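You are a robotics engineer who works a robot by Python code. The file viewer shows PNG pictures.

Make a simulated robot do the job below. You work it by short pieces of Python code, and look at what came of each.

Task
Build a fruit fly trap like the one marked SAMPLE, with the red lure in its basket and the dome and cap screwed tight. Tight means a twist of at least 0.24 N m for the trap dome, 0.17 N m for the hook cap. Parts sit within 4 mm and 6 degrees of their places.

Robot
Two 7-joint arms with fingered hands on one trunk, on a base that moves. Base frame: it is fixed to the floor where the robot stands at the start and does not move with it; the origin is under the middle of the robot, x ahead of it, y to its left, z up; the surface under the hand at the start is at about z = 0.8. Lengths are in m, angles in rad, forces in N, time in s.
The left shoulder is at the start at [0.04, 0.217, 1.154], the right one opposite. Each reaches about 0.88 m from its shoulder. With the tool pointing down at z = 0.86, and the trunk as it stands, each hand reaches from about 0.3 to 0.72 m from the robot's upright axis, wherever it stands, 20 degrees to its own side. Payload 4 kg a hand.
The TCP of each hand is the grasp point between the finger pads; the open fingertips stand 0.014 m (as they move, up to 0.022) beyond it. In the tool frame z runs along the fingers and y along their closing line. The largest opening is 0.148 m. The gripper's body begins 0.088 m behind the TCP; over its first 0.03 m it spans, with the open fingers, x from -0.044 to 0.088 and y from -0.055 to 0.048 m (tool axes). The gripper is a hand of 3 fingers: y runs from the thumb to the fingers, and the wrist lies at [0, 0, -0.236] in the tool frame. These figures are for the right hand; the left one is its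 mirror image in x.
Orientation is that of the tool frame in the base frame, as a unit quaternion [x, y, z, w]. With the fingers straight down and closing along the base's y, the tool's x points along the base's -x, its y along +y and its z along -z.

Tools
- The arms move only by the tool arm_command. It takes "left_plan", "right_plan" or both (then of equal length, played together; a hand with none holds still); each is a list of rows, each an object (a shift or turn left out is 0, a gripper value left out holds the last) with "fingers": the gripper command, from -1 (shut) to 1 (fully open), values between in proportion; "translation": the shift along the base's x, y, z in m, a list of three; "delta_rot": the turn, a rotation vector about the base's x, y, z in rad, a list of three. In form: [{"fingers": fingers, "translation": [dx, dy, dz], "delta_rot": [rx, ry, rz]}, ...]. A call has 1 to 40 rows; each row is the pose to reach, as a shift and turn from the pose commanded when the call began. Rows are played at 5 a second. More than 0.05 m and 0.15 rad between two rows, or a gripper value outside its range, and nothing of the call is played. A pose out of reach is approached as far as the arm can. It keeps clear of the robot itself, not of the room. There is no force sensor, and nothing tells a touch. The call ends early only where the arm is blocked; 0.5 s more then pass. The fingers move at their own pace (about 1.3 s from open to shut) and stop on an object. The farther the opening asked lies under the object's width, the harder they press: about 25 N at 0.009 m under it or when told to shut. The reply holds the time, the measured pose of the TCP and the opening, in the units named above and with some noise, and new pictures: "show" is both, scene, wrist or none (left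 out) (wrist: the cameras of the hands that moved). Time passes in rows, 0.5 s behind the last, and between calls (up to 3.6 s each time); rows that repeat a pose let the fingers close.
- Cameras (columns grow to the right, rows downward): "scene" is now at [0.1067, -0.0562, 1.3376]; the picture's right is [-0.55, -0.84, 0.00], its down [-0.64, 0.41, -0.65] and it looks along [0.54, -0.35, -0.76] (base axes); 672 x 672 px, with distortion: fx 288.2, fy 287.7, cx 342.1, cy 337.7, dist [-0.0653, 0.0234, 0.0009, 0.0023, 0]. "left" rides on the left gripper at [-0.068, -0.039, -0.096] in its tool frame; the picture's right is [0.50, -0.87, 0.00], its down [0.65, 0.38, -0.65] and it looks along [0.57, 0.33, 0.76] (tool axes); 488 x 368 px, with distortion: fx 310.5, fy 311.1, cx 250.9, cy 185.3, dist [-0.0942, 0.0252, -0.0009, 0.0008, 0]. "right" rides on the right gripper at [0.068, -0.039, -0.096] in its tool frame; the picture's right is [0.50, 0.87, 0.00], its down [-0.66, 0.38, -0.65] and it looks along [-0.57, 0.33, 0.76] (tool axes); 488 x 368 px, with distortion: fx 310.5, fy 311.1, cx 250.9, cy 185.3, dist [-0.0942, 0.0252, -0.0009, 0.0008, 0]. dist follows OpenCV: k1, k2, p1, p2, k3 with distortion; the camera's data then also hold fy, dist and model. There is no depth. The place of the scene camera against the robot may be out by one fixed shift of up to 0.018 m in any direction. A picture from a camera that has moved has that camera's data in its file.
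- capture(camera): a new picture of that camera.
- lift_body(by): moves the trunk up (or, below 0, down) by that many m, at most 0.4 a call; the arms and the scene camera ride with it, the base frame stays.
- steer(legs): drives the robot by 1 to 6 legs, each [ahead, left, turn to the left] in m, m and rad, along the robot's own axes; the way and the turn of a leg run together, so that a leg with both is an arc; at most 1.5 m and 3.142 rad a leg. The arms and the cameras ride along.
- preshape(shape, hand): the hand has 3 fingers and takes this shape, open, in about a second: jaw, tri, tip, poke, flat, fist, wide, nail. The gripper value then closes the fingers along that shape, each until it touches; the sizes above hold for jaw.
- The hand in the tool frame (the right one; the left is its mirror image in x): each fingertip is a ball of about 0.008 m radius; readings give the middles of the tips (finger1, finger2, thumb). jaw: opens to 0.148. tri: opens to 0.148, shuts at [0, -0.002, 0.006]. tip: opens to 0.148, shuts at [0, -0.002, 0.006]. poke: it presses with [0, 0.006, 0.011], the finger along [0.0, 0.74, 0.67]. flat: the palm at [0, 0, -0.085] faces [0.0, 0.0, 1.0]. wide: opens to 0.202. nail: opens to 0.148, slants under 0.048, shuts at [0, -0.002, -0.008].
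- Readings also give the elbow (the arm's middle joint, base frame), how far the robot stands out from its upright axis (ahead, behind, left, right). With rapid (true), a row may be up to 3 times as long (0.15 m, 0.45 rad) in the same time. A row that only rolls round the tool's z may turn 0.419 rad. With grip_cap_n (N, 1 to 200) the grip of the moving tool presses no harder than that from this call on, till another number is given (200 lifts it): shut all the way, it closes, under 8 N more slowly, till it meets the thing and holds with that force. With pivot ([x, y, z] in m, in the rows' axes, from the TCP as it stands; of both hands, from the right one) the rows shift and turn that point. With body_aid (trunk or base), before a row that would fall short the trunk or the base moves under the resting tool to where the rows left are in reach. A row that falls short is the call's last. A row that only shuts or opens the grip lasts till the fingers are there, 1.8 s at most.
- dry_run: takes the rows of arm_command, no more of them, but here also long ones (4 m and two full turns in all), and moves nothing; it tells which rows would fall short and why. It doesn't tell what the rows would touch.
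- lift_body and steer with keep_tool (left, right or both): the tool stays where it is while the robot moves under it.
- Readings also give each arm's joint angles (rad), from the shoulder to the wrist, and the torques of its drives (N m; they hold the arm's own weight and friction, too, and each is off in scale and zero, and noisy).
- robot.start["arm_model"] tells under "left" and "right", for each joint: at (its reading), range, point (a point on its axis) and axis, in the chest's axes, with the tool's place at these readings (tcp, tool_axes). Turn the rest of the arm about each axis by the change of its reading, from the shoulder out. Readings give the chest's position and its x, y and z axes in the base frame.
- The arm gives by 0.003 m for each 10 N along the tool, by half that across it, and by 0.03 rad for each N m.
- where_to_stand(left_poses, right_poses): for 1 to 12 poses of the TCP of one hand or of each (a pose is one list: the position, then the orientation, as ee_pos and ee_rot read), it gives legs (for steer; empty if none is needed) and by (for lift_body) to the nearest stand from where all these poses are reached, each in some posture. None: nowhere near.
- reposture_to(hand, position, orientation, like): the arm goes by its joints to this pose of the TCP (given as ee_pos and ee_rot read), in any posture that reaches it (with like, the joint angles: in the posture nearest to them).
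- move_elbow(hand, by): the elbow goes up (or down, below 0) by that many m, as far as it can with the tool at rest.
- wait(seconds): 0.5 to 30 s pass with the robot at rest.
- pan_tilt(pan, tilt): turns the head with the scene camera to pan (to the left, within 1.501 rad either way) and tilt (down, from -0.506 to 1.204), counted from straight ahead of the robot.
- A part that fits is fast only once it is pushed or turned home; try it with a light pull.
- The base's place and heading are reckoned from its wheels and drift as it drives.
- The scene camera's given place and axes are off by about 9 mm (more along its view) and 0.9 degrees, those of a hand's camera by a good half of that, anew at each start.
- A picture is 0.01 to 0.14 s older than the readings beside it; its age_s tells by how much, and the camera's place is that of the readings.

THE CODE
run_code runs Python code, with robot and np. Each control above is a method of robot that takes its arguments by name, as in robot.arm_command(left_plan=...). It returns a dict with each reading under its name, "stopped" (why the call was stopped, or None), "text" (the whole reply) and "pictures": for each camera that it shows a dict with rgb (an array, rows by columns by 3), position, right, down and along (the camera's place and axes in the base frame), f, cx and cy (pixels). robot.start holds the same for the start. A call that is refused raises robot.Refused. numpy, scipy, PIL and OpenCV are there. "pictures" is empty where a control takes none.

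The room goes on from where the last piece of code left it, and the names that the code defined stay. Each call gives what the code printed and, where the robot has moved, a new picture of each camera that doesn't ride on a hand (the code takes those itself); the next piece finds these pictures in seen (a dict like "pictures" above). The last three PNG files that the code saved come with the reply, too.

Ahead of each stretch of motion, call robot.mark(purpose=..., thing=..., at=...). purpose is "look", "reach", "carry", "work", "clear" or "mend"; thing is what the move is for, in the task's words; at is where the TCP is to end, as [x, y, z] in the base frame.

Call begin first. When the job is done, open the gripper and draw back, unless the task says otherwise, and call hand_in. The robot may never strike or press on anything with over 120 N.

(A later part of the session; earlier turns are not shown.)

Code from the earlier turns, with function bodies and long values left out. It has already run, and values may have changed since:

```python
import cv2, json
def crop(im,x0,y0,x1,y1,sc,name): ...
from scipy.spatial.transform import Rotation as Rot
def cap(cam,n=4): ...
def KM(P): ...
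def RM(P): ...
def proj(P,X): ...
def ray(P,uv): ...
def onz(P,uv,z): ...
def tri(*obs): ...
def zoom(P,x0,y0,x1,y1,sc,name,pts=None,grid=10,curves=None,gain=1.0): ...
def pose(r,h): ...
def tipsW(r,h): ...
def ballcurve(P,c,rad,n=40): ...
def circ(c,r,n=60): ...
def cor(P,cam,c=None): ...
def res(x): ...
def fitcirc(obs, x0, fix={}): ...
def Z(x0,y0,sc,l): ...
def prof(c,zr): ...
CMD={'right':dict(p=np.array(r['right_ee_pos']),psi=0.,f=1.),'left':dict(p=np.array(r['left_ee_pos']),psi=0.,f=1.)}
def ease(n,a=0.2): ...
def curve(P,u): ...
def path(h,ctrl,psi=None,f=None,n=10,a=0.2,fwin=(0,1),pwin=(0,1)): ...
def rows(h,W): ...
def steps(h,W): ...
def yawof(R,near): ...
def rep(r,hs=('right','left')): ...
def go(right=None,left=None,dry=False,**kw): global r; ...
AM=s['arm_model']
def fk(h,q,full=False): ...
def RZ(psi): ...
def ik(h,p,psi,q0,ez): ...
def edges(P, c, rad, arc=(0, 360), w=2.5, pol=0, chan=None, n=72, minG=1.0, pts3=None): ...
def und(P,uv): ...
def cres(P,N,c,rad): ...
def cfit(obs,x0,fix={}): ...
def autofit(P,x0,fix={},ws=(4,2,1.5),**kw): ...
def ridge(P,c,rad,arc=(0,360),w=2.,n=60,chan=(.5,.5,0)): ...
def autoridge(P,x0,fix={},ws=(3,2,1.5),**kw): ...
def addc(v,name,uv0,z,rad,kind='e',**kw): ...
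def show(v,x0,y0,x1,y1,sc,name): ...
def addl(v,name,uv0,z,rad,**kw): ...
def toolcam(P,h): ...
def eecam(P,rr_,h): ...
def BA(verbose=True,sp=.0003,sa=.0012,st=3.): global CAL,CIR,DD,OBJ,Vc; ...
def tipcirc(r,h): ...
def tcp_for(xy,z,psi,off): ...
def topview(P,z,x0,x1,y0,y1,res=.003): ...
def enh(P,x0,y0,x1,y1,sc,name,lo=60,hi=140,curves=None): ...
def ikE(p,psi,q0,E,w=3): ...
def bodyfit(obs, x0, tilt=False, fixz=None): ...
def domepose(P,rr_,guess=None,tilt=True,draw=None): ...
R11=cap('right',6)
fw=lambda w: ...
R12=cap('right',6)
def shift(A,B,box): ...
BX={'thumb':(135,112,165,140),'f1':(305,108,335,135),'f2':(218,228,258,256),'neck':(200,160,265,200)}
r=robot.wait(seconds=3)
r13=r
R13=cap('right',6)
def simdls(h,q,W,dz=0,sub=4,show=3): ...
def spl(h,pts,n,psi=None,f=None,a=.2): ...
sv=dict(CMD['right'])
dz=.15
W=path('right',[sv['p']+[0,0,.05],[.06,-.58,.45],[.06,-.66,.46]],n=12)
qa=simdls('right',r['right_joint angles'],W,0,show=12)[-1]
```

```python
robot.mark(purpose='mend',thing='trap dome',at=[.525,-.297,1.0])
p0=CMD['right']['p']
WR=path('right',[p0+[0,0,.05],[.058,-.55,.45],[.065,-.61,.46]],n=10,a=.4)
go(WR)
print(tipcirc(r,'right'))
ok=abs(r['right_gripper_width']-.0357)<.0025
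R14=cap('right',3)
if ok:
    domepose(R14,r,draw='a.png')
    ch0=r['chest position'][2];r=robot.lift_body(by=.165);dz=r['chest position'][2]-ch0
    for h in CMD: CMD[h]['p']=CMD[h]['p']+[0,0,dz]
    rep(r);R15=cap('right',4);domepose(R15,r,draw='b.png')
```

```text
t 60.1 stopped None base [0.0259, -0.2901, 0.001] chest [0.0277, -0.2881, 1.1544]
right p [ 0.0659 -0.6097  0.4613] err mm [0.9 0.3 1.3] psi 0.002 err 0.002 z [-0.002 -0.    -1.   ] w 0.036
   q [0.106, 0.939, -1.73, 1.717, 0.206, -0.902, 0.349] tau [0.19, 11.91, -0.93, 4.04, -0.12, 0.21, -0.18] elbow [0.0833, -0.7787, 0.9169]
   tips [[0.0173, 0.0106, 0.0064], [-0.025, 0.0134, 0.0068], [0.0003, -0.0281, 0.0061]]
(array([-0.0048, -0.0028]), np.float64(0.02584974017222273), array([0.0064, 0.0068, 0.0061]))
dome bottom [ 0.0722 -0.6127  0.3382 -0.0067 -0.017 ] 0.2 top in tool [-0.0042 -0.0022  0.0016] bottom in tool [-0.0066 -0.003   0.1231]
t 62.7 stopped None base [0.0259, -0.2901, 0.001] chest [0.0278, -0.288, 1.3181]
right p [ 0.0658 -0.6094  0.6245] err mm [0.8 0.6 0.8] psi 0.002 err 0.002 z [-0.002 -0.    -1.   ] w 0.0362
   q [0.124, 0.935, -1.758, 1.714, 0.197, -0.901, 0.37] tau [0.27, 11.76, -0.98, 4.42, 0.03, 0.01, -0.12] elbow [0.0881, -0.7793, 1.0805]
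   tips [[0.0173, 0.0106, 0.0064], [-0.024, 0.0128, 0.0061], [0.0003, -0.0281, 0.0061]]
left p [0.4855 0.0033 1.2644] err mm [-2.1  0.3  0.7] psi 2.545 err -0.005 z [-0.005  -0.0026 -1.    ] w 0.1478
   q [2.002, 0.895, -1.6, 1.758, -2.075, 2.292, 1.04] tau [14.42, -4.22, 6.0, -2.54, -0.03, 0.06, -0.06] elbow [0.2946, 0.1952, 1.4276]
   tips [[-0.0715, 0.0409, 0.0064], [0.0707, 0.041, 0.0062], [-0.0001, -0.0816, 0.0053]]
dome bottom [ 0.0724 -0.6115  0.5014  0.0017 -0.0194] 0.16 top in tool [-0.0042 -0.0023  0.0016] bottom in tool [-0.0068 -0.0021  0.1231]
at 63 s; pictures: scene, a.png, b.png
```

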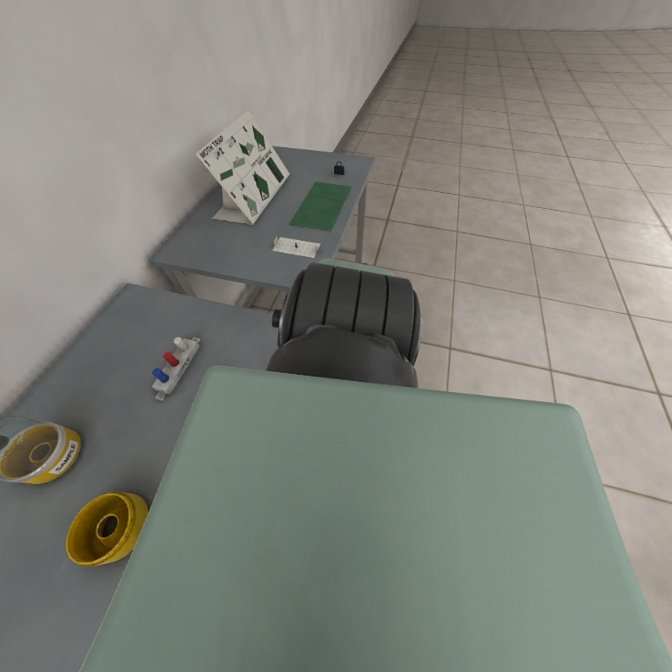

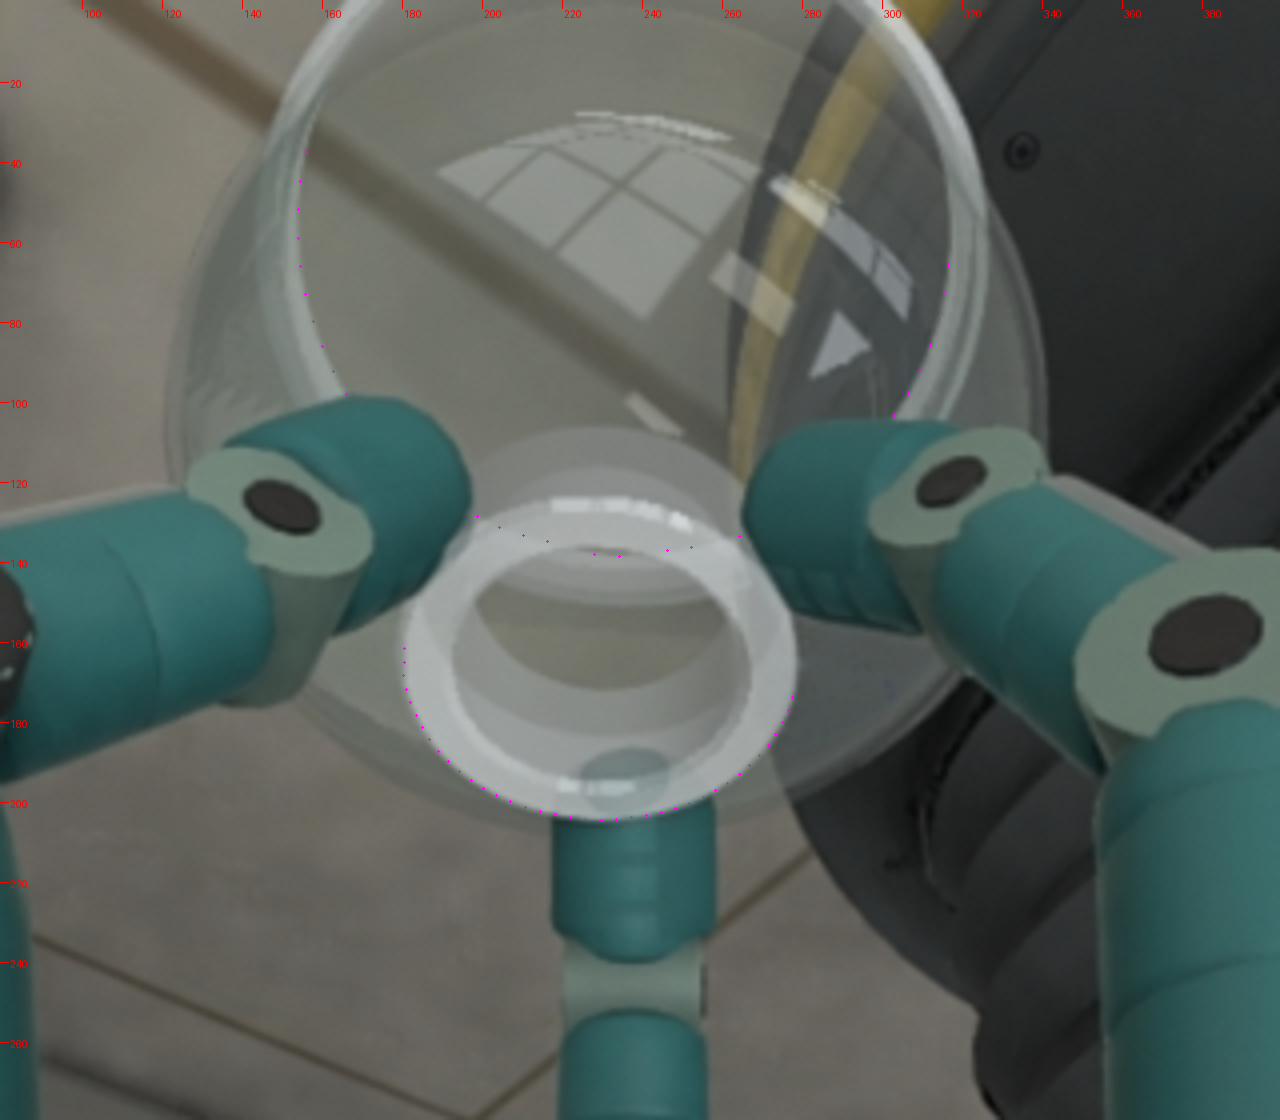

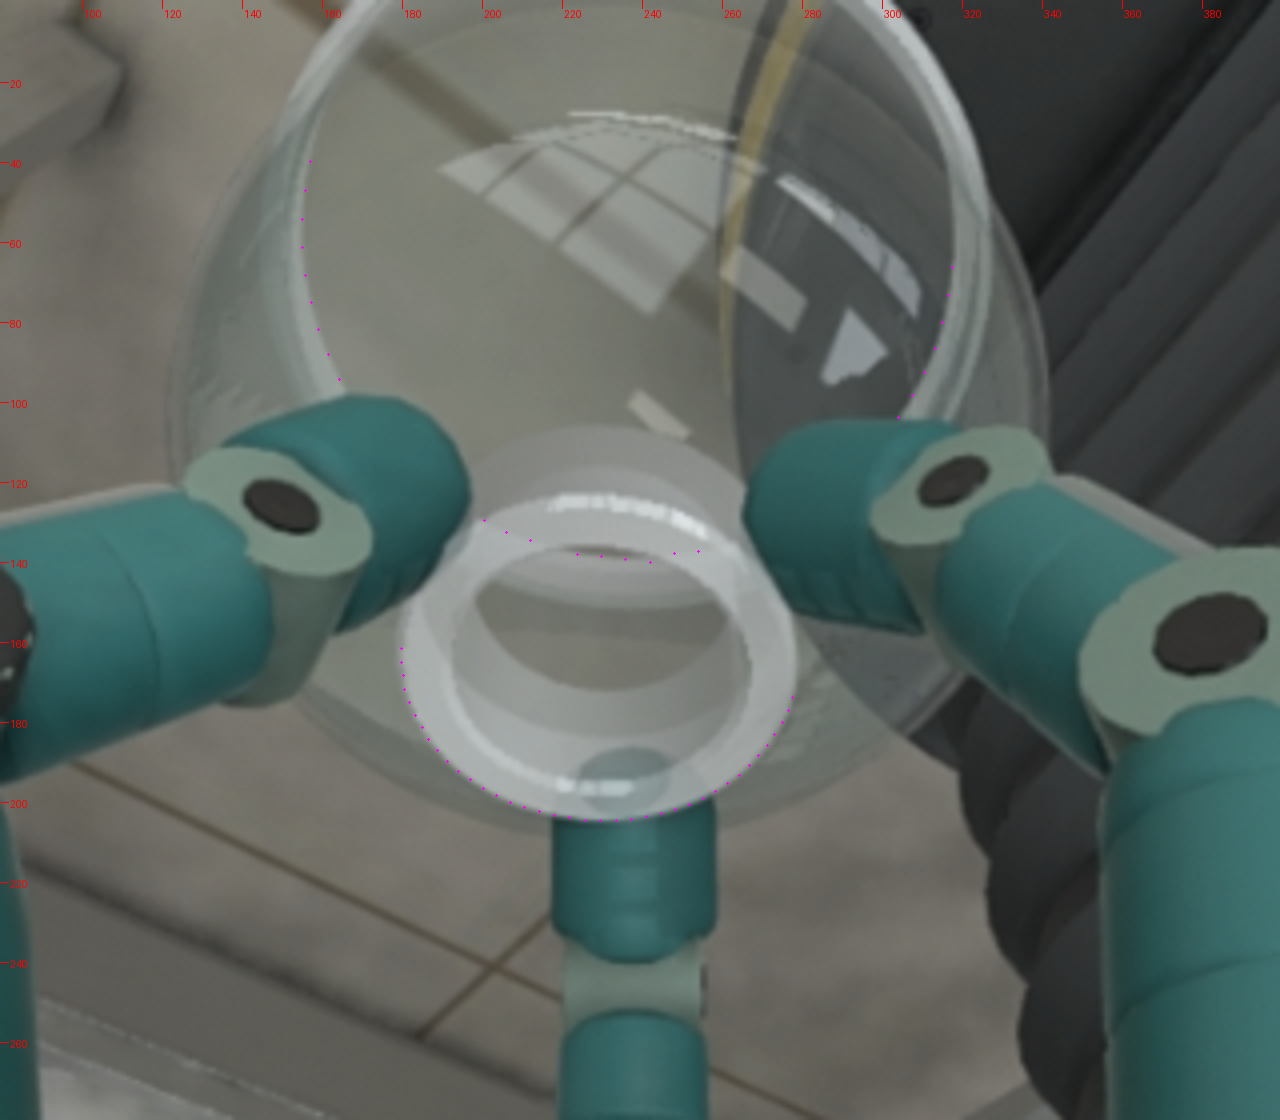

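```python
P=cor(cap('scene',2),'scene');print('nbr corner',onz(P,(318,287),.8),onz(P,(375,157),.8))
def clear(W):
    m=9
    for p,_,_ in W:
        if p[2]-.125<.82: m=min(m,(.23+.145*(p[1]+.864)-p[0])*.99-.068)
    return round(m,3)
C={}
for nm,pts in (('a',[[.09,-.74,.74],[.10,-.84,.89],[.13,-.87,.98],[.25,-.85,1.02],[.39,-.68,1.02],[.47,-.46,1.02],[.523,-.297,1.005]]),('b',[[.10,-.72,.76],[.11,-.78,.90],[.14,-.80,.98],[.27,-.78,1.02],[.41,-.64,1.02],[.48,-.45,1.02],[.523,-.297,1.005]])):
    W=spl('right',pts,40,psi=2.0,a=.15);C[nm]=W;print(nm,clear(W));simdls('right',r['right_joint angles'],W,0,show=4);go(W,dry=True)
```

```text
nbr corner [ 0.2097 -1.028   0.8   ] [ 0.0713 -1.9768  0.8   ]
a 0.057
[ 0.07 -0.65  0.65] 0.08 [ 0.19  1.06 -1.8   1.79  0.2  -0.84  0.27] [ 0.09 -0.81  1.12]
[ 0.09 -0.74  0.74] 0.29 [ 0.39  1.39 -1.92  1.94  0.23 -0.62 -0.14] [ 0.09 -0.86  1.23]
[ 0.1  -0.82  0.86] 0.53 [ 0.44  1.78 -1.8   2.04  0.79 -0.4  -1.14] [ 0.04 -0.87  1.36]
[ 0.13 -0.87  0.98] 0.76 [-0.58  2.24 -1.16  2.07  1.2   0.29 -1.84] [ 0.18 -0.8   1.49]
[ 0.27 -0.84  1.02] 1.0 [-0.85  2.57 -0.89  2.02  0.96  0.5  -1.57] [ 0.3  -0.72  1.5 ]
[ 0.36 -0.73  1.02] 1.24 [-0.85  2.57 -0.53  2.09  0.78  0.27 -1.18] [ 0.3  -0.71  1.5 ]
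[ 0.42 -0.6   1.02] 1.47 [-0.89  2.57 -0.19  2.13  0.5   0.16 -0.7 ] [ 0.32 -0.71  1.49]
[ 0.47 -0.47  1.02] 1.71 [-0.94  2.57  0.06  2.05  0.03  0.17 -0.14] [ 0.33 -0.7   1.48]
[ 0.51 -0.34  1.01] 1.92 [-1.05  2.57  0.35  1.89 -0.91  0.35  0.67] [ 0.35 -0.69  1.45]
[ 0.52 -0.3   1.  ] 2.0 [-1.15  2.57  0.99  1.72 -1.7   1.14  0.67] [ 0.36 -0.68  1.44]
right (np.float64(0.03870027873907048), np.float64(0.05882352941176472))
right hand would fall short: row 32, 33, 34, 35, 36, 37, 38, 39, 40 (row 32: joint 1, 2 at its end (1 is at the shoulder); short by 0.02 m and 0.035 rad; another posture of the arm reaches the last pose; with body_aid the robot looks for a place from which the rows are in reach)
right fingertips at the last pose, as now bent (base frame): [[0.522, -0.318, 1.0], [0.502, -0.281, 1.001], [0.549, -0.285, 1.001]]
b 0.056
[ 0.08 -0.64  0.66] 0.08 [ 0.19  1.05 -1.8   1.81  0.22 -0.87  0.27] [ 0.1  -0.8   1.12]
[ 0.1  -0.71  0.75] 0.29 [ 0.4   1.37 -1.91  2.03  0.3  -0.75 -0.12] [ 0.09 -0.85  1.22]
[ 0.11 -0.77  0.86] 0.53 [ 0.52  1.76 -1.84  2.23  0.68 -0.62 -0.88] [ 0.03 -0.87  1.35]
[ 0.15 -0.8   0.99] 0.76 [ 0.18  2.1  -1.32  2.31  1.32 -0.5  -1.66] [ 0.04 -0.83  1.48]
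[ 0.27 -0.78  1.02] 1.0 [-0.12  2.06 -0.65  2.21  1.79 -0.78 -1.89] [ 0.1  -0.83  1.47]
[ 0.38 -0.7   1.02] 1.24 [-0.7   2.1   0.13  2.13  1.87 -0.96 -1.79] [ 0.21 -0.82  1.44]
[ 0.44 -0.58  1.02] 1.47 [-0.98  2.44  0.43  2.07  1.93 -0.87 -1.77] [ 0.32 -0.73  1.46]
[ 0.48 -0.45  1.02] 1.71 [-1.15  2.57  0.76  1.93  2.01 -1.03 -1.75] [ 0.36 -0.68  1.43]
[ 0.51 -0.34  1.01] 1.92 [-1.15  2.57  0.97  1.78  2.05 -1.15 -1.81] [ 0.36 -0.68  1.43]
[ 0.52 -0.3   1.  ] 2.0 [-1.15  2.57  1.01  1.73  2.06 -1.17 -1.84] [ 0.36 -0.68  1.44]
right (np.float64(0.0357095429213746), np.float64(0.05882352941176472))
every row is in reach
right fingertips at the last pose, as now bent (base frame): [[0.522, -0.318, 1.0], [0.502, -0.281, 1.001], [0.549, -0.285, 1.001]]
at 63 s; pictures: scene
```

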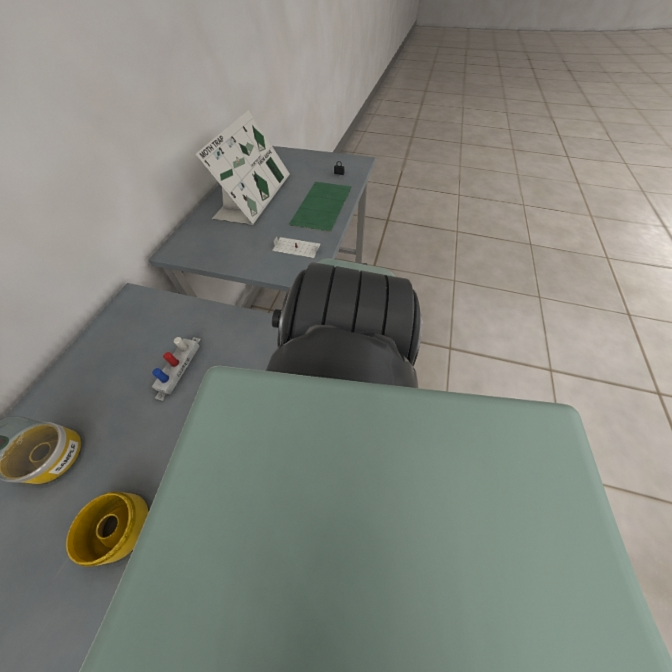

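```python
W=spl('right',[[.10,-.72,.76],[.11,-.78,.90],[.14,-.80,.98],[.27,-.78,1.02],[.37,-.695,1.02]],30,psi=1.2,a=.2);print(clear(W),steps('right',W))
t=robot.dry_run(right_plan=rows('right',W+[(np.array([.46,-.52,1.02]),1.6,W[-1][2]),(np.array([.523,-.297,1.005]),2.,W[-1][2])]))['text'];print(t)
if t.startswith('every'):
    go(W);R16=cap('right',4);domepose(R16,r,draw='a.png');print(r['text'])
```

```text
0.053 (np.float64(0.030993028984066348), np.float64(0.050000000000000155))
every row is in reach
right fingertips at the last pose, as now bent (base frame): [[0.522, -0.318, 1.0], [0.502, -0.281, 1.001], [0.549, -0.285, 1.001]]
t 69.5 stopped None base [0.0259, -0.2901, 0.001] chest [0.0295, -0.288, 1.3195]
right p [ 0.3721 -0.6952  1.0213] err mm [ 2.1 -0.2  1.3] psi 1.201 err 0.001 z [ 0.0033  0.0023 -1.    ] w 0.0363
   q [-0.66, 2.29, -0.08, 2.169, 1.845, -0.663, -1.827] tau [10.64, 10.14, 2.66, 0.19, -0.14, 0.14, -0.12] elbow [0.2338, -0.7792, 1.4912]
   tips [[0.0173, 0.0106, 0.0064], [-0.0238, 0.0121, 0.0049], [0.0, -0.0298, 0.0057]]
dome bottom [ 0.3772 -0.688   0.8975  0.0324 -0.0099] 0.17 top in tool [-0.0044 -0.0025  0.0024] bottom in tool [-0.0081 -0.0019  0.1238]
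time: 69.5
left_ee_pos: [0.4869, 0.0023, 1.2643]
left_ee_rot: [0.956, -0.294, -0.002, 0.002]
left_gripper_width: 0.1478
left_shape: jaw
left_fingertips: [[-0.0715, 0.0409, 0.0064], [0.0707, 0.041, 0.0062], [-0.0001, -0.0816, 0.0053]]
left_joint angles: [2.007, 0.899, -1.599, 1.761, -2.073, 2.295, 1.042]
left_joint torques: [13.93, -3.88, 5.47, -2.54, -0.06, -0.03, 0.02]
left_elbow: [0.2946, 0.1957, 1.4255]
right_ee_pos: [0.3721, -0.6952, 1.0213]
right_ee_rot: [-0.565, 0.825, 0.0, 0.002]
right_gripper_width: 0.0363
right_shape: jaw
right_fingertips: [[0.0173, 0.0106, 0.0064], [-0.0238, 0.0121, 0.0049], [0.0, -0.0298, 0.0057]]
right_joint angles: [-0.66, 2.29, -0.08, 2.169, 1.845, -0.663, -1.827]
right_joint torques: [10.64, 10.14, 2.66, 0.19, -0.14, 0.14, -0.12]
right_elbow: [0.2338, -0.7792, 1.4912]
right joints allow a turn about the tool's z of: [5.236, -1.222]
trunk travel left (down, up): [-0.49, 0.015]
robot x, y, heading: [0.0259, -0.2901, 0.001]
stands out: [0.519, 0.276, 0.552, 0.573]
chest position: [0.0295, -0.288, 1.3195]
chest axes: [[1.0, -0.0025, -0.0039], [0.0025, 1.0, 0.0004], [0.0039, -0.0004, 1.0]]
head pan, tilt: [-1.45, 1.002]
at 70 s; pictures: scene, a.png
```

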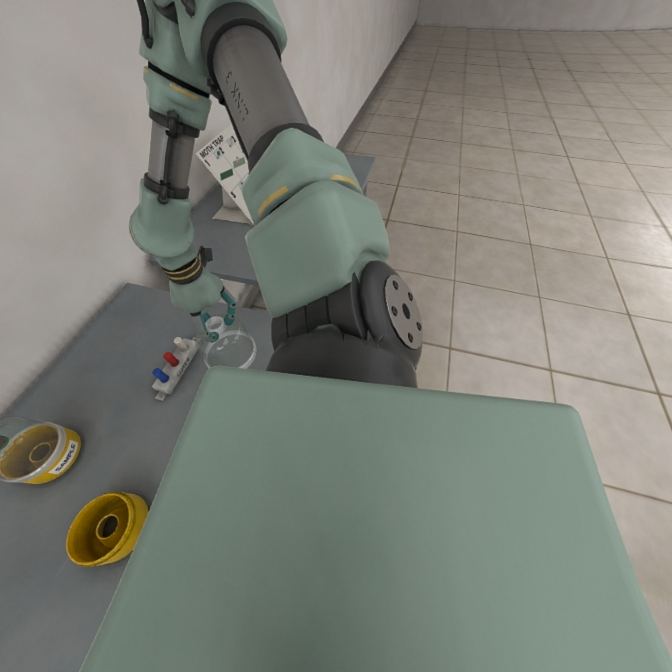

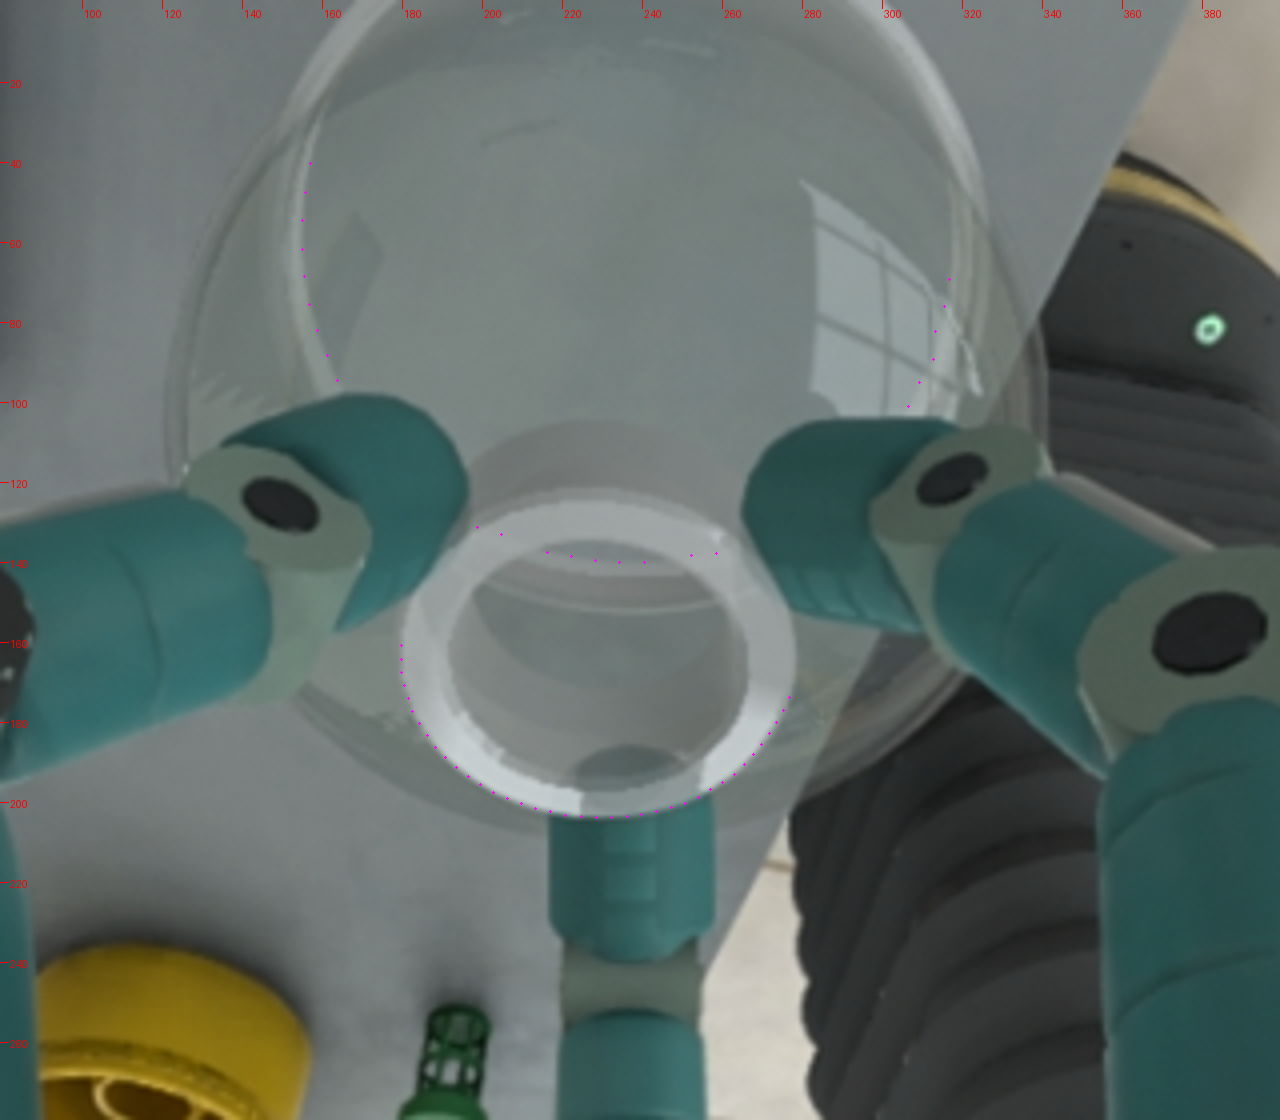

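```python
pe=np.array([.425,-.590,.9198])
W=path('right',[[.42,-.61,1.01],[.425,-.59,.96],pe],n=13,a=.4)
t=robot.dry_run(right_plan=rows('right',W))['text'];print(t)
robot.mark(purpose='mend',thing='trap dome',at=[float(x) for x in pe])
if t.startswith('every'):
    go(W+[W[-1]]);R17=cap('right',4);r17=r;domepose(R17,r,draw='a.png')
```

```text
right hand would fall short: row 11, 12, 13 (row 11: joint 1, 2 at its end (1 is at the shoulder); short by 0.004 m and 0.0 rad; another posture of the arm reaches the last pose; with body_aid the robot looks for a place from which the rows are in reach)
right fingertips at the last pose, as now bent (base frame): [[0.41, -0.603, 0.915], [0.423, -0.563, 0.917], [0.453, -0.601, 0.916]]
at 70 s; pictures: scene
```

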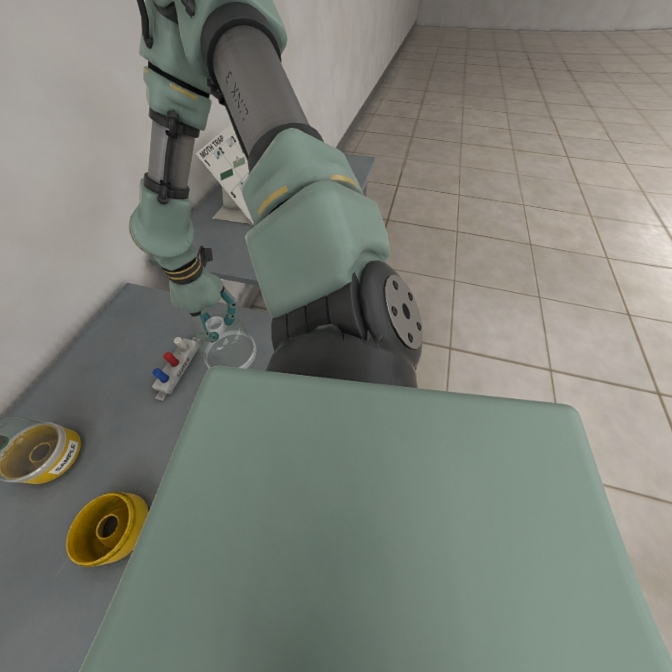

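```python
pe=np.array([.400,-.660,.9198])
W=path('right',[[.395,-.668,1.0],[.40,-.66,.96],pe],n=11,a=.4)
t=robot.dry_run(right_plan=rows('right',W))['text'];print(t)
robot.mark(purpose='mend',thing='trap dome',at=[float(x) for x in pe])
if t.startswith('every'):
    go(W+[W[-1]]);R17=cap('right',4);r17=r;domepose(R17,r,draw='a.png')
```

```text
every row is in reach
right fingertips at the last pose, as now bent (base frame): [[0.385, -0.673, 0.915], [0.398, -0.633, 0.917], [0.428, -0.671, 0.916]]
t 72.0 stopped None base [0.0259, -0.2901, 0.001] chest [0.03, -0.2877, 1.3215]
right p [ 0.4006 -0.661   0.9229] err mm [ 0.6 -1.   3.1] psi 1.198 err -0.002 z [-0.0011  0.0017 -1.    ] w 0.0363
   q [-1.126, 2.367, 0.173, 2.012, 1.527, -0.548, -1.52] tau [12.44, 5.88, 2.13, 0.22, -0.15, 0.01, -0.1] elbow [0.3156, -0.7604, 1.4079]
   tips [[0.0173, 0.0106, 0.0064], [-0.0238, 0.0121, 0.0049], [0.0, -0.0298, 0.0057]]
dome bottom [ 0.4052 -0.6552  0.7996  0.0245 -0.0044] 0.21 top in tool [-0.0041 -0.0028  0.0019] bottom in tool [-0.007  -0.0024  0.1233]
at 72 s; pictures: scene, a.png
```

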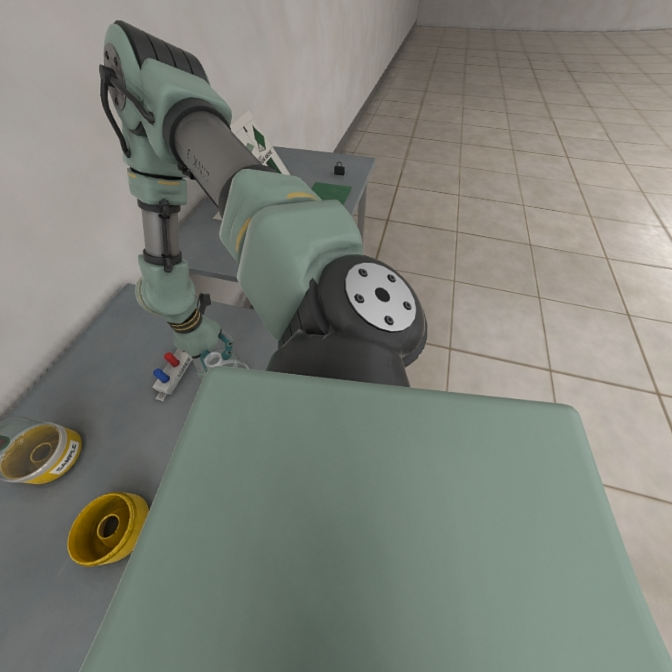

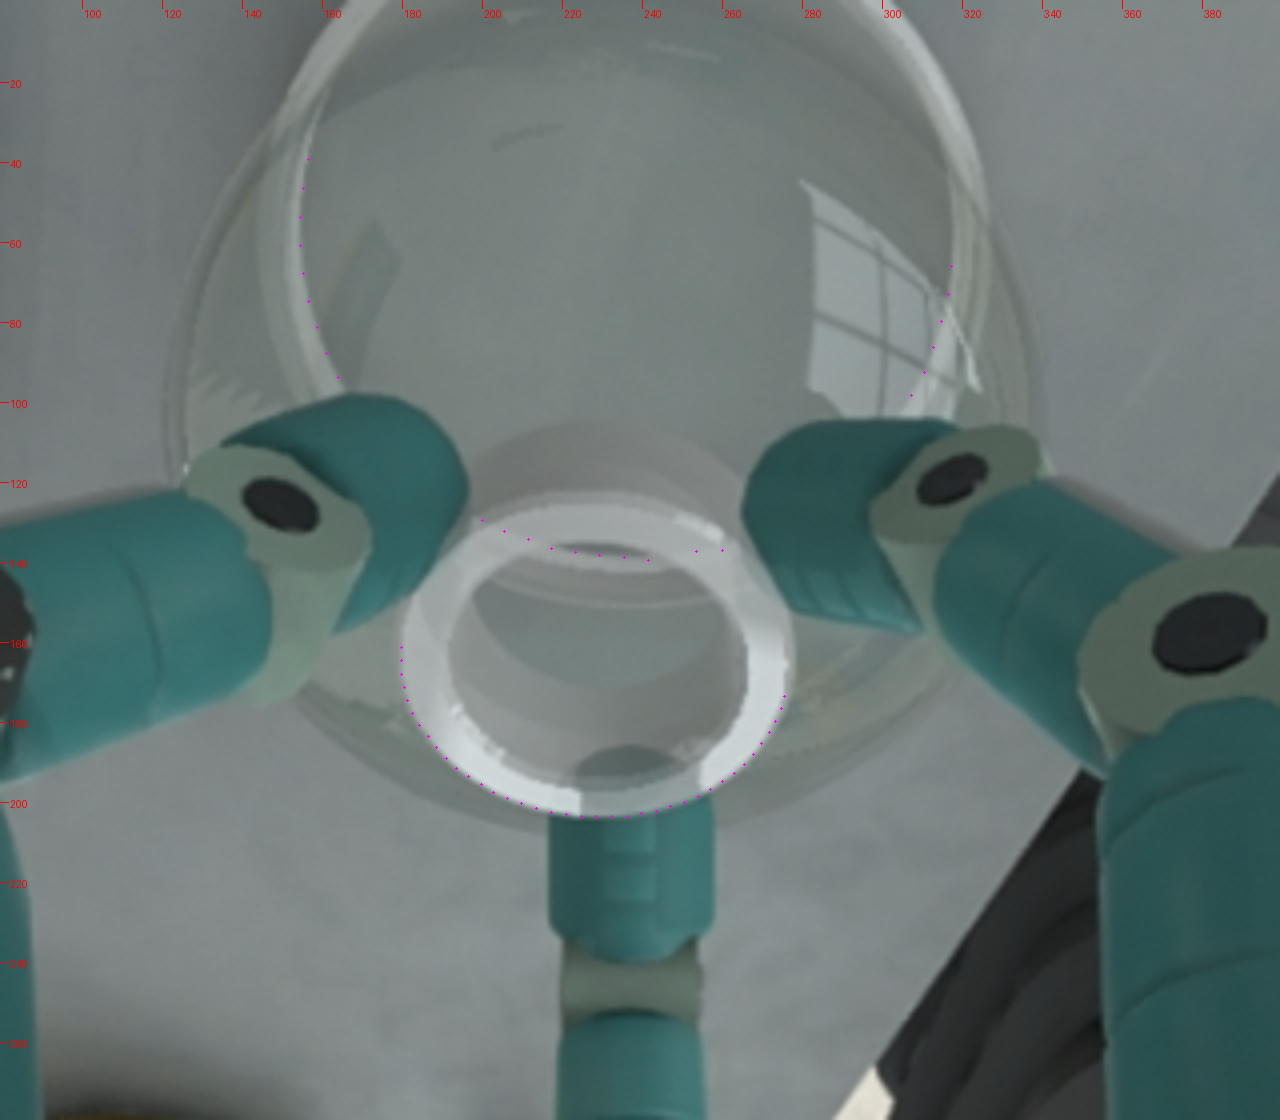

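```python
rep(r,['left'])
p0=CMD['right']['p'];o=np.array([.003,.003,0])
W=[(p0-[0,0,.001],1.2,fw(.05)),(p0-[0,0,.001],1.2,fw(.07))]
go(W)
W=path('right',[CMD['right']['p']+o+[0,0,.04],CMD['right']['p']+o+[0,0,.12]],n=7,a=.35)
go(W);r18=r
R18=cap('right',6);R18c=cor(eecam(R18,r18,'right'),'right')
xn,En,m=autofit(R18c,[.405,-.657,.9187,.0207],{3:.0207,2:.9187},pol=-1,arc=(85,275),ws=(6,3,1.5));print(xn,m)
zoom(R18c,0,0,488,368,2,'a.png',curves=[En],grid=20)
q0=np.array(r['right_joint angles'])
for nm,qq in (('q6-',[1.2,.9,-1.4,2.,2.1,-1.8,-2.]),('q6+',[1.2,.9,-1.4,2.,-2.1,1.8,-2.])):
    for p,psi,ez in (([.405,-.657,1.03],2.4,1.26),([.405,-.657,.92],2.6,1.2),([.53,-.297,.97],3.4,1.26),([.563,-.68,.865],1,1.2),([.405,-.322,.86],1,1.2)):
        q,c,e=ik('right',np.array(p),psi+(1.6 if nm=='q6+' else 0),qq,ez);print(nm,p,np.round(q,2),round(c,3),e)
        if p[2]>1:
            for u in np.linspace(0,1,7)[1:-1]:
                P,T,J,_=fk('right',q0+(q-q0)*u,True);print('     ',np.round(P,2),np.round(T[:,2],2))
```

```text
t 72.0 stopped None base [0.0259, -0.2901, 0.001] chest [0.03, -0.2877, 1.3215]
left p [0.4869 0.0025 1.2643] err mm [-0.7 -0.5  0.6] psi 2.545 err -0.005 z [-0.005  -0.0026 -1.    ] w 0.1478
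   q [2.002, 0.901, -1.597, 1.768, -2.075, 2.292, 1.047] tau [13.45, -3.57, 5.98, -2.05, -0.03, 0.0, -0.01] elbow [0.2946, 0.1933, 1.4266]
   tips [[-0.0715, 0.0409, 0.0064], [0.0707, 0.041, 0.0062], [-0.0001, -0.0816, 0.0053]]
t 73.3 stopped None base [0.0259, -0.2901, 0.001] chest [0.0299, -0.2877, 1.3215]
right p [ 0.4012 -0.6601  0.9209] err mm [ 1.2 -0.1  2.1] psi 1.198 err -0.002 z [-0.0011  0.0017 -1.    ] w 0.0703
   q [-1.131, 2.367, 0.173, 2.009, 1.527, -0.546, -1.522] tau [13.28, 4.99, 2.1, 0.67, -0.02, 0.09, -0.15] elbow [0.3131, -0.757, 1.4117]
   tips [[0.0373, 0.0216, 0.0064], [-0.0367, 0.0216, 0.0058], [-0.0006, -0.043, 0.006]]
t 75.2 stopped None base [0.0259, -0.2901, 0.001] chest [0.0298, -0.2863, 1.3198]
right p [ 0.4017 -0.6556  1.0394] err mm [-1.3  1.4  0.6] psi 1.198 err -0.002 z [-0.0011  0.0017 -1.    ] w 0.0704
   q [-0.723, 2.321, 0.122, 2.142, 1.955, -0.796, -1.742] tau [11.93, 9.47, 3.51, -0.38, 0.01, -0.01, -0.21] elbow [0.2538, -0.7687, 1.4874]
   tips [[0.0379, 0.0213, 0.0063], [-0.0367, 0.0216, 0.0058], [-0.0006, -0.043, 0.006]]
[ 0.4046 -0.6569  0.9187  0.0207] 0.11
q6- [0.405, -0.657, 1.03] [ 1.03  1.25 -1.1   2.11  2.05 -1.97 -2.51] 0.0 [ 0.1927 -0.8385  1.26  ]
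      [ 0.37 -0.73  1.07] [ 0.03 -0.05 -1.  ]
      [ 0.34 -0.76  1.07] [ 0.02 -0.04 -1.  ]
      [ 0.32 -0.76  1.05] [-0.    0.03 -1.  ]
      [ 0.33 -0.73  1.02] [-0.03  0.08 -1.  ]
      [ 0.36 -0.7   1.02] [-0.03  0.08 -1.  ]
q6- [0.405, -0.657, 0.92] [ 0.69  1.15 -1.02  1.98  1.71 -1.75 -2.88] 0.0 [ 0.1859 -0.8246  1.2   ]
q6- [0.53, -0.297, 0.97] [ 1.06  0.16 -1.15  1.47  1.85 -2.29 -3.  ] 0.146 [ 0.3901 -0.5328  1.1546]
q6- [0.563, -0.68, 0.865] [ 1.1   0.81 -1.46  1.16  1.78 -1.45 -1.79] 0.0 [ 0.3101 -0.7447  1.2   ]
q6- [0.405, -0.322, 0.86] [ 1.26  0.3  -1.93  1.83  1.56 -1.46 -0.49] 0.0 [ 0.4015 -0.581   1.2   ]
q6+ [0.405, -0.657, 1.03] [ 1.03  1.25 -1.1   2.11 -2.38  1.97 -2.26] 0.0 [ 0.1926 -0.8386  1.26  ]
      [ 0.5  -0.68  1.11] [ 0.56  0.17 -0.81]
      [ 0.5  -0.64  1.19] [ 0.72  0.49 -0.49]
      [ 0.44 -0.58  1.19] [ 0.48  0.79 -0.37]
      [ 0.36 -0.56  1.13] [ 0.1   0.83 -0.54]
      [ 0.34 -0.59  1.05] [-0.1   0.52 -0.85]
q6+ [0.405, -0.657, 0.92] [ 0.69  1.15 -1.02  1.98 -2.51  1.75 -2.41] 0.0 [ 0.1858 -0.8246  1.2   ]
q6+ [0.53, -0.297, 0.97] [ 1.41  0.21 -1.7   1.47 -2.21  1.66 -2.65] 0.0 [ 0.4232 -0.5494  1.26  ]
q6+ [0.563, -0.68, 0.865] [ 1.1   0.81 -1.46  1.16 -2.2   1.46 -1.08] 0.0 [ 0.31   -0.7448  1.2   ]
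q6+ [0.405, -0.322, 0.86] [ 1.26  0.3  -1.93  1.83 -2.42  1.46  0.21] 0.0 [ 0.4015 -0.5812  1.2   ]
at 75 s; pictures: scene, a.png
```

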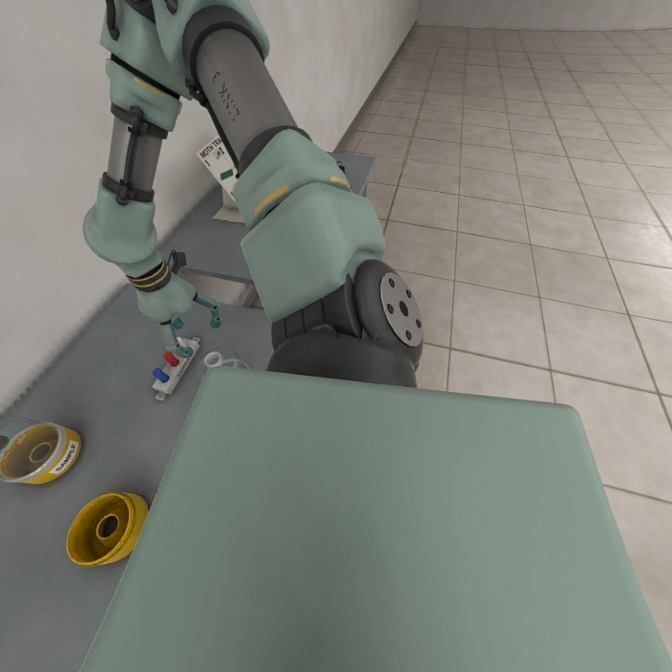

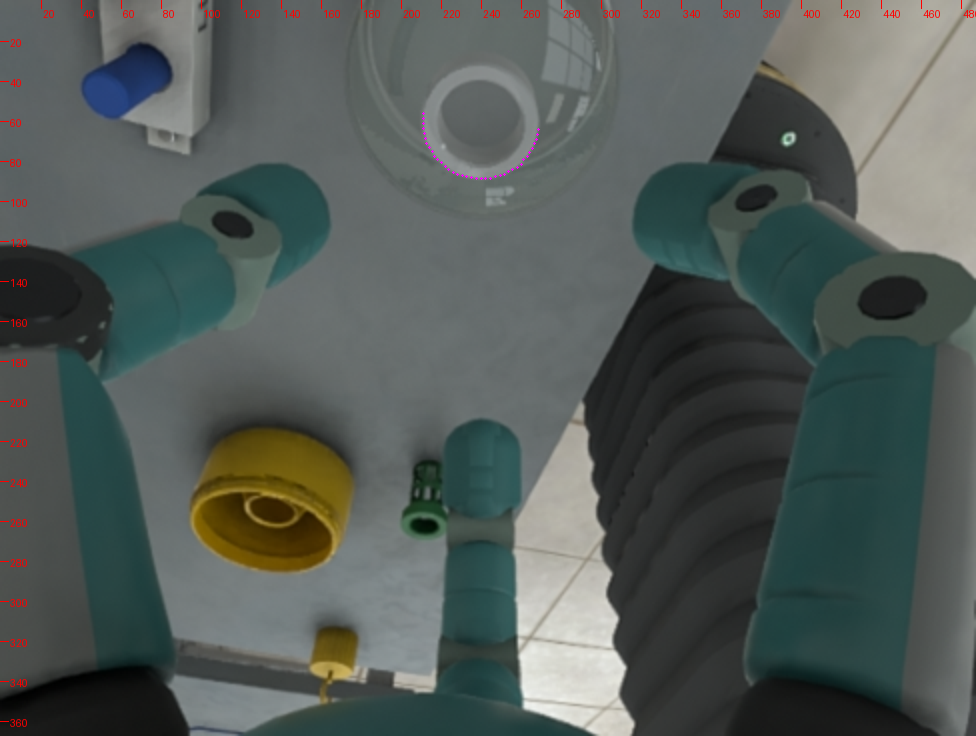

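```python
pt=np.array([.4046,-.657,1.01])
q1,c,e=ik('right',pt,2.3,[1.2,.9,-1.4,2.,2.1,-1.8,-2.],1.26);print(q1)
r=robot.reposture_to(hand='right',position=[float(x) for x in pt],orientation=[float(x) for x in Rot.from_matrix(RZ(2.3)).as_quat()],like=[float(x) for x in q1])
CMD['right']=dict(p=pt,psi=2.3,f=fw(.07))
r=robot.pan_tilt(pan=-0.05,tilt=0.85);rep(r);r19=r
R19=cap('right',6);S19=cap('scene',8);R19c=cor(eecam(R19,r19,'right'),'right')
xn,En,m=autofit(R19c,[.405,-.657,.9187,.0207],{3:.0207,2:.9187},pol=-1,arc=(85,275),ws=(6,3,1.5));print(xn,m)
print(autofit(R19c,xn,{3:.0207},pol=-1,arc=(85,275),ws=(2,1.5))[0])
zoom(R19c,0,0,488,368,2,'a.png',curves=[En],grid=20)
```

```text
[ 1.0451  1.249  -1.1942  2.0943  1.9656 -1.8685 -2.461 ]
t 81.3 stopped None base [0.0259, -0.2901, 0.001] chest [0.0286, -0.288, 1.3189]
right p [ 0.4035 -0.6569  1.0097] err mm [-1.1  0.1 -0.3] psi 2.299 err -0.001 z [-0.002   0.0053 -1.    ] w 0.0704
   q [1.033, 1.251, -1.171, 2.115, 1.977, -1.885, -2.436] tau [9.51, 7.3, 5.82, 1.81, -0.08, 0.12, -0.15] elbow [0.1896, -0.8425, 1.2581]
   tips [[0.0379, 0.0213, 0.0063], [-0.0367, 0.0216, 0.0058], [-0.0006, -0.043, 0.006]]
left p [0.4869 0.0022 1.2643] err mm [-0.7 -0.8  0.6] psi 2.545 err -0.005 z [-0.005  -0.0026 -1.    ] w 0.1478
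   q [2.007, 0.897, -1.599, 1.761, -2.075, 2.297, 1.04] tau [13.92, -3.65, 6.25, -2.03, -0.03, -0.05, -0.05] elbow [0.2911, 0.1965, 1.4225]
   tips [[-0.0715, 0.0409, 0.0064], [0.0707, 0.041, 0.0062], [-0.0001, -0.0816, 0.0053]]
[ 0.4049 -0.6581  0.9187  0.0207] 0.32
[ 0.4029 -0.6573  0.9146  0.0207]
at 81 s; pictures: scene, a.png
```

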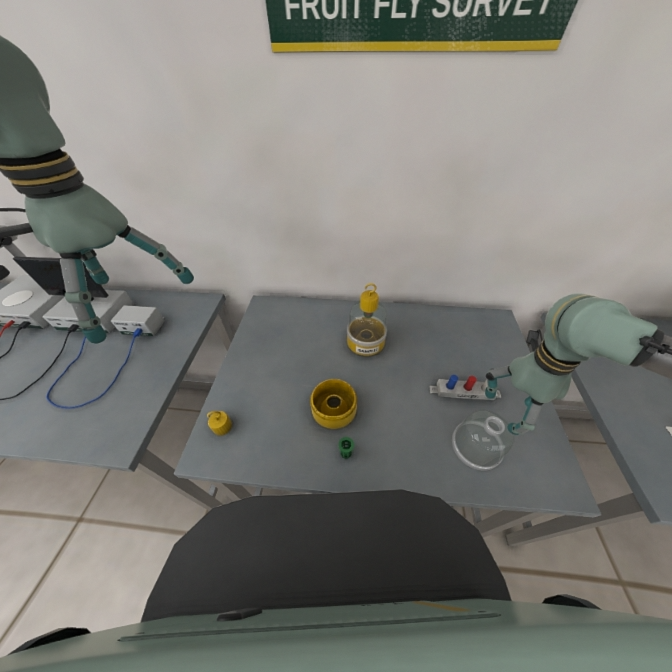

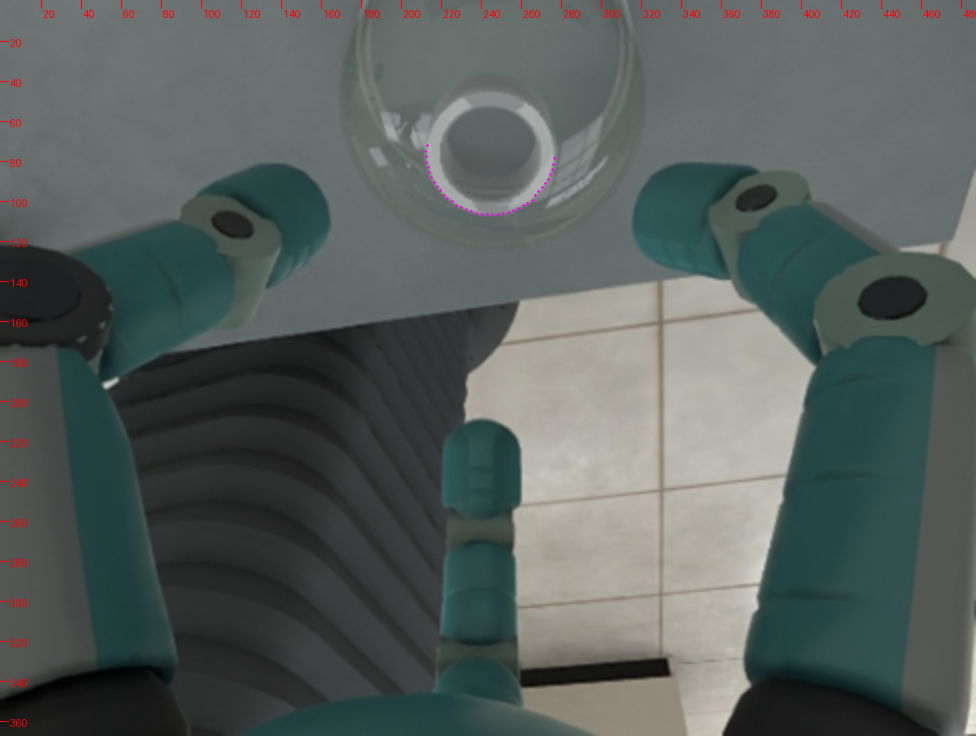

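```python
robot.mark(purpose='reach',thing='trap dome',at=[.4045,-.657,.917])
pg=np.array([.4048,-.6572,.9185])
W=path('right',[[.4048,-.6572,.96],pg],f=fw(.06),psi=2.35,n=8,a=.4)
go(W+[W[-1]]);r20=r
R20=cap('right',6);x=domepose(R20,r,guess=np.array([.404,-.657,.917]),tilt=False,draw='a.png')
```

```text
t 83.1 stopped None base [0.0259, -0.2901, 0.001] chest [0.0285, -0.2879, 1.3189]
right p [ 0.4041 -0.6578  0.9187] err mm [-0.7 -0.6  0.2] psi 2.351 err 0.001 z [-0.0052 -0.0022 -1.    ] w 0.0587
   q [0.82, 1.178, -1.187, 1.998, 1.696, -1.676, -2.618] tau [9.29, 9.11, 5.7, 2.47, 0.04, 0.19, -0.18] elbow [0.1941, -0.8294, 1.2163]
   tips [[0.0338, 0.0198, 0.0064], [-0.0334, 0.0194, 0.0061], [0.0003, -0.0377, 0.0061]]
dome bottom [ 0.404  -0.6592  0.7981] 0.22 top in tool [ 0.0009  0.001  -0.0009] bottom in tool [0.0012 0.0004 0.1206]
at 83 s; pictures: scene, a.png
```

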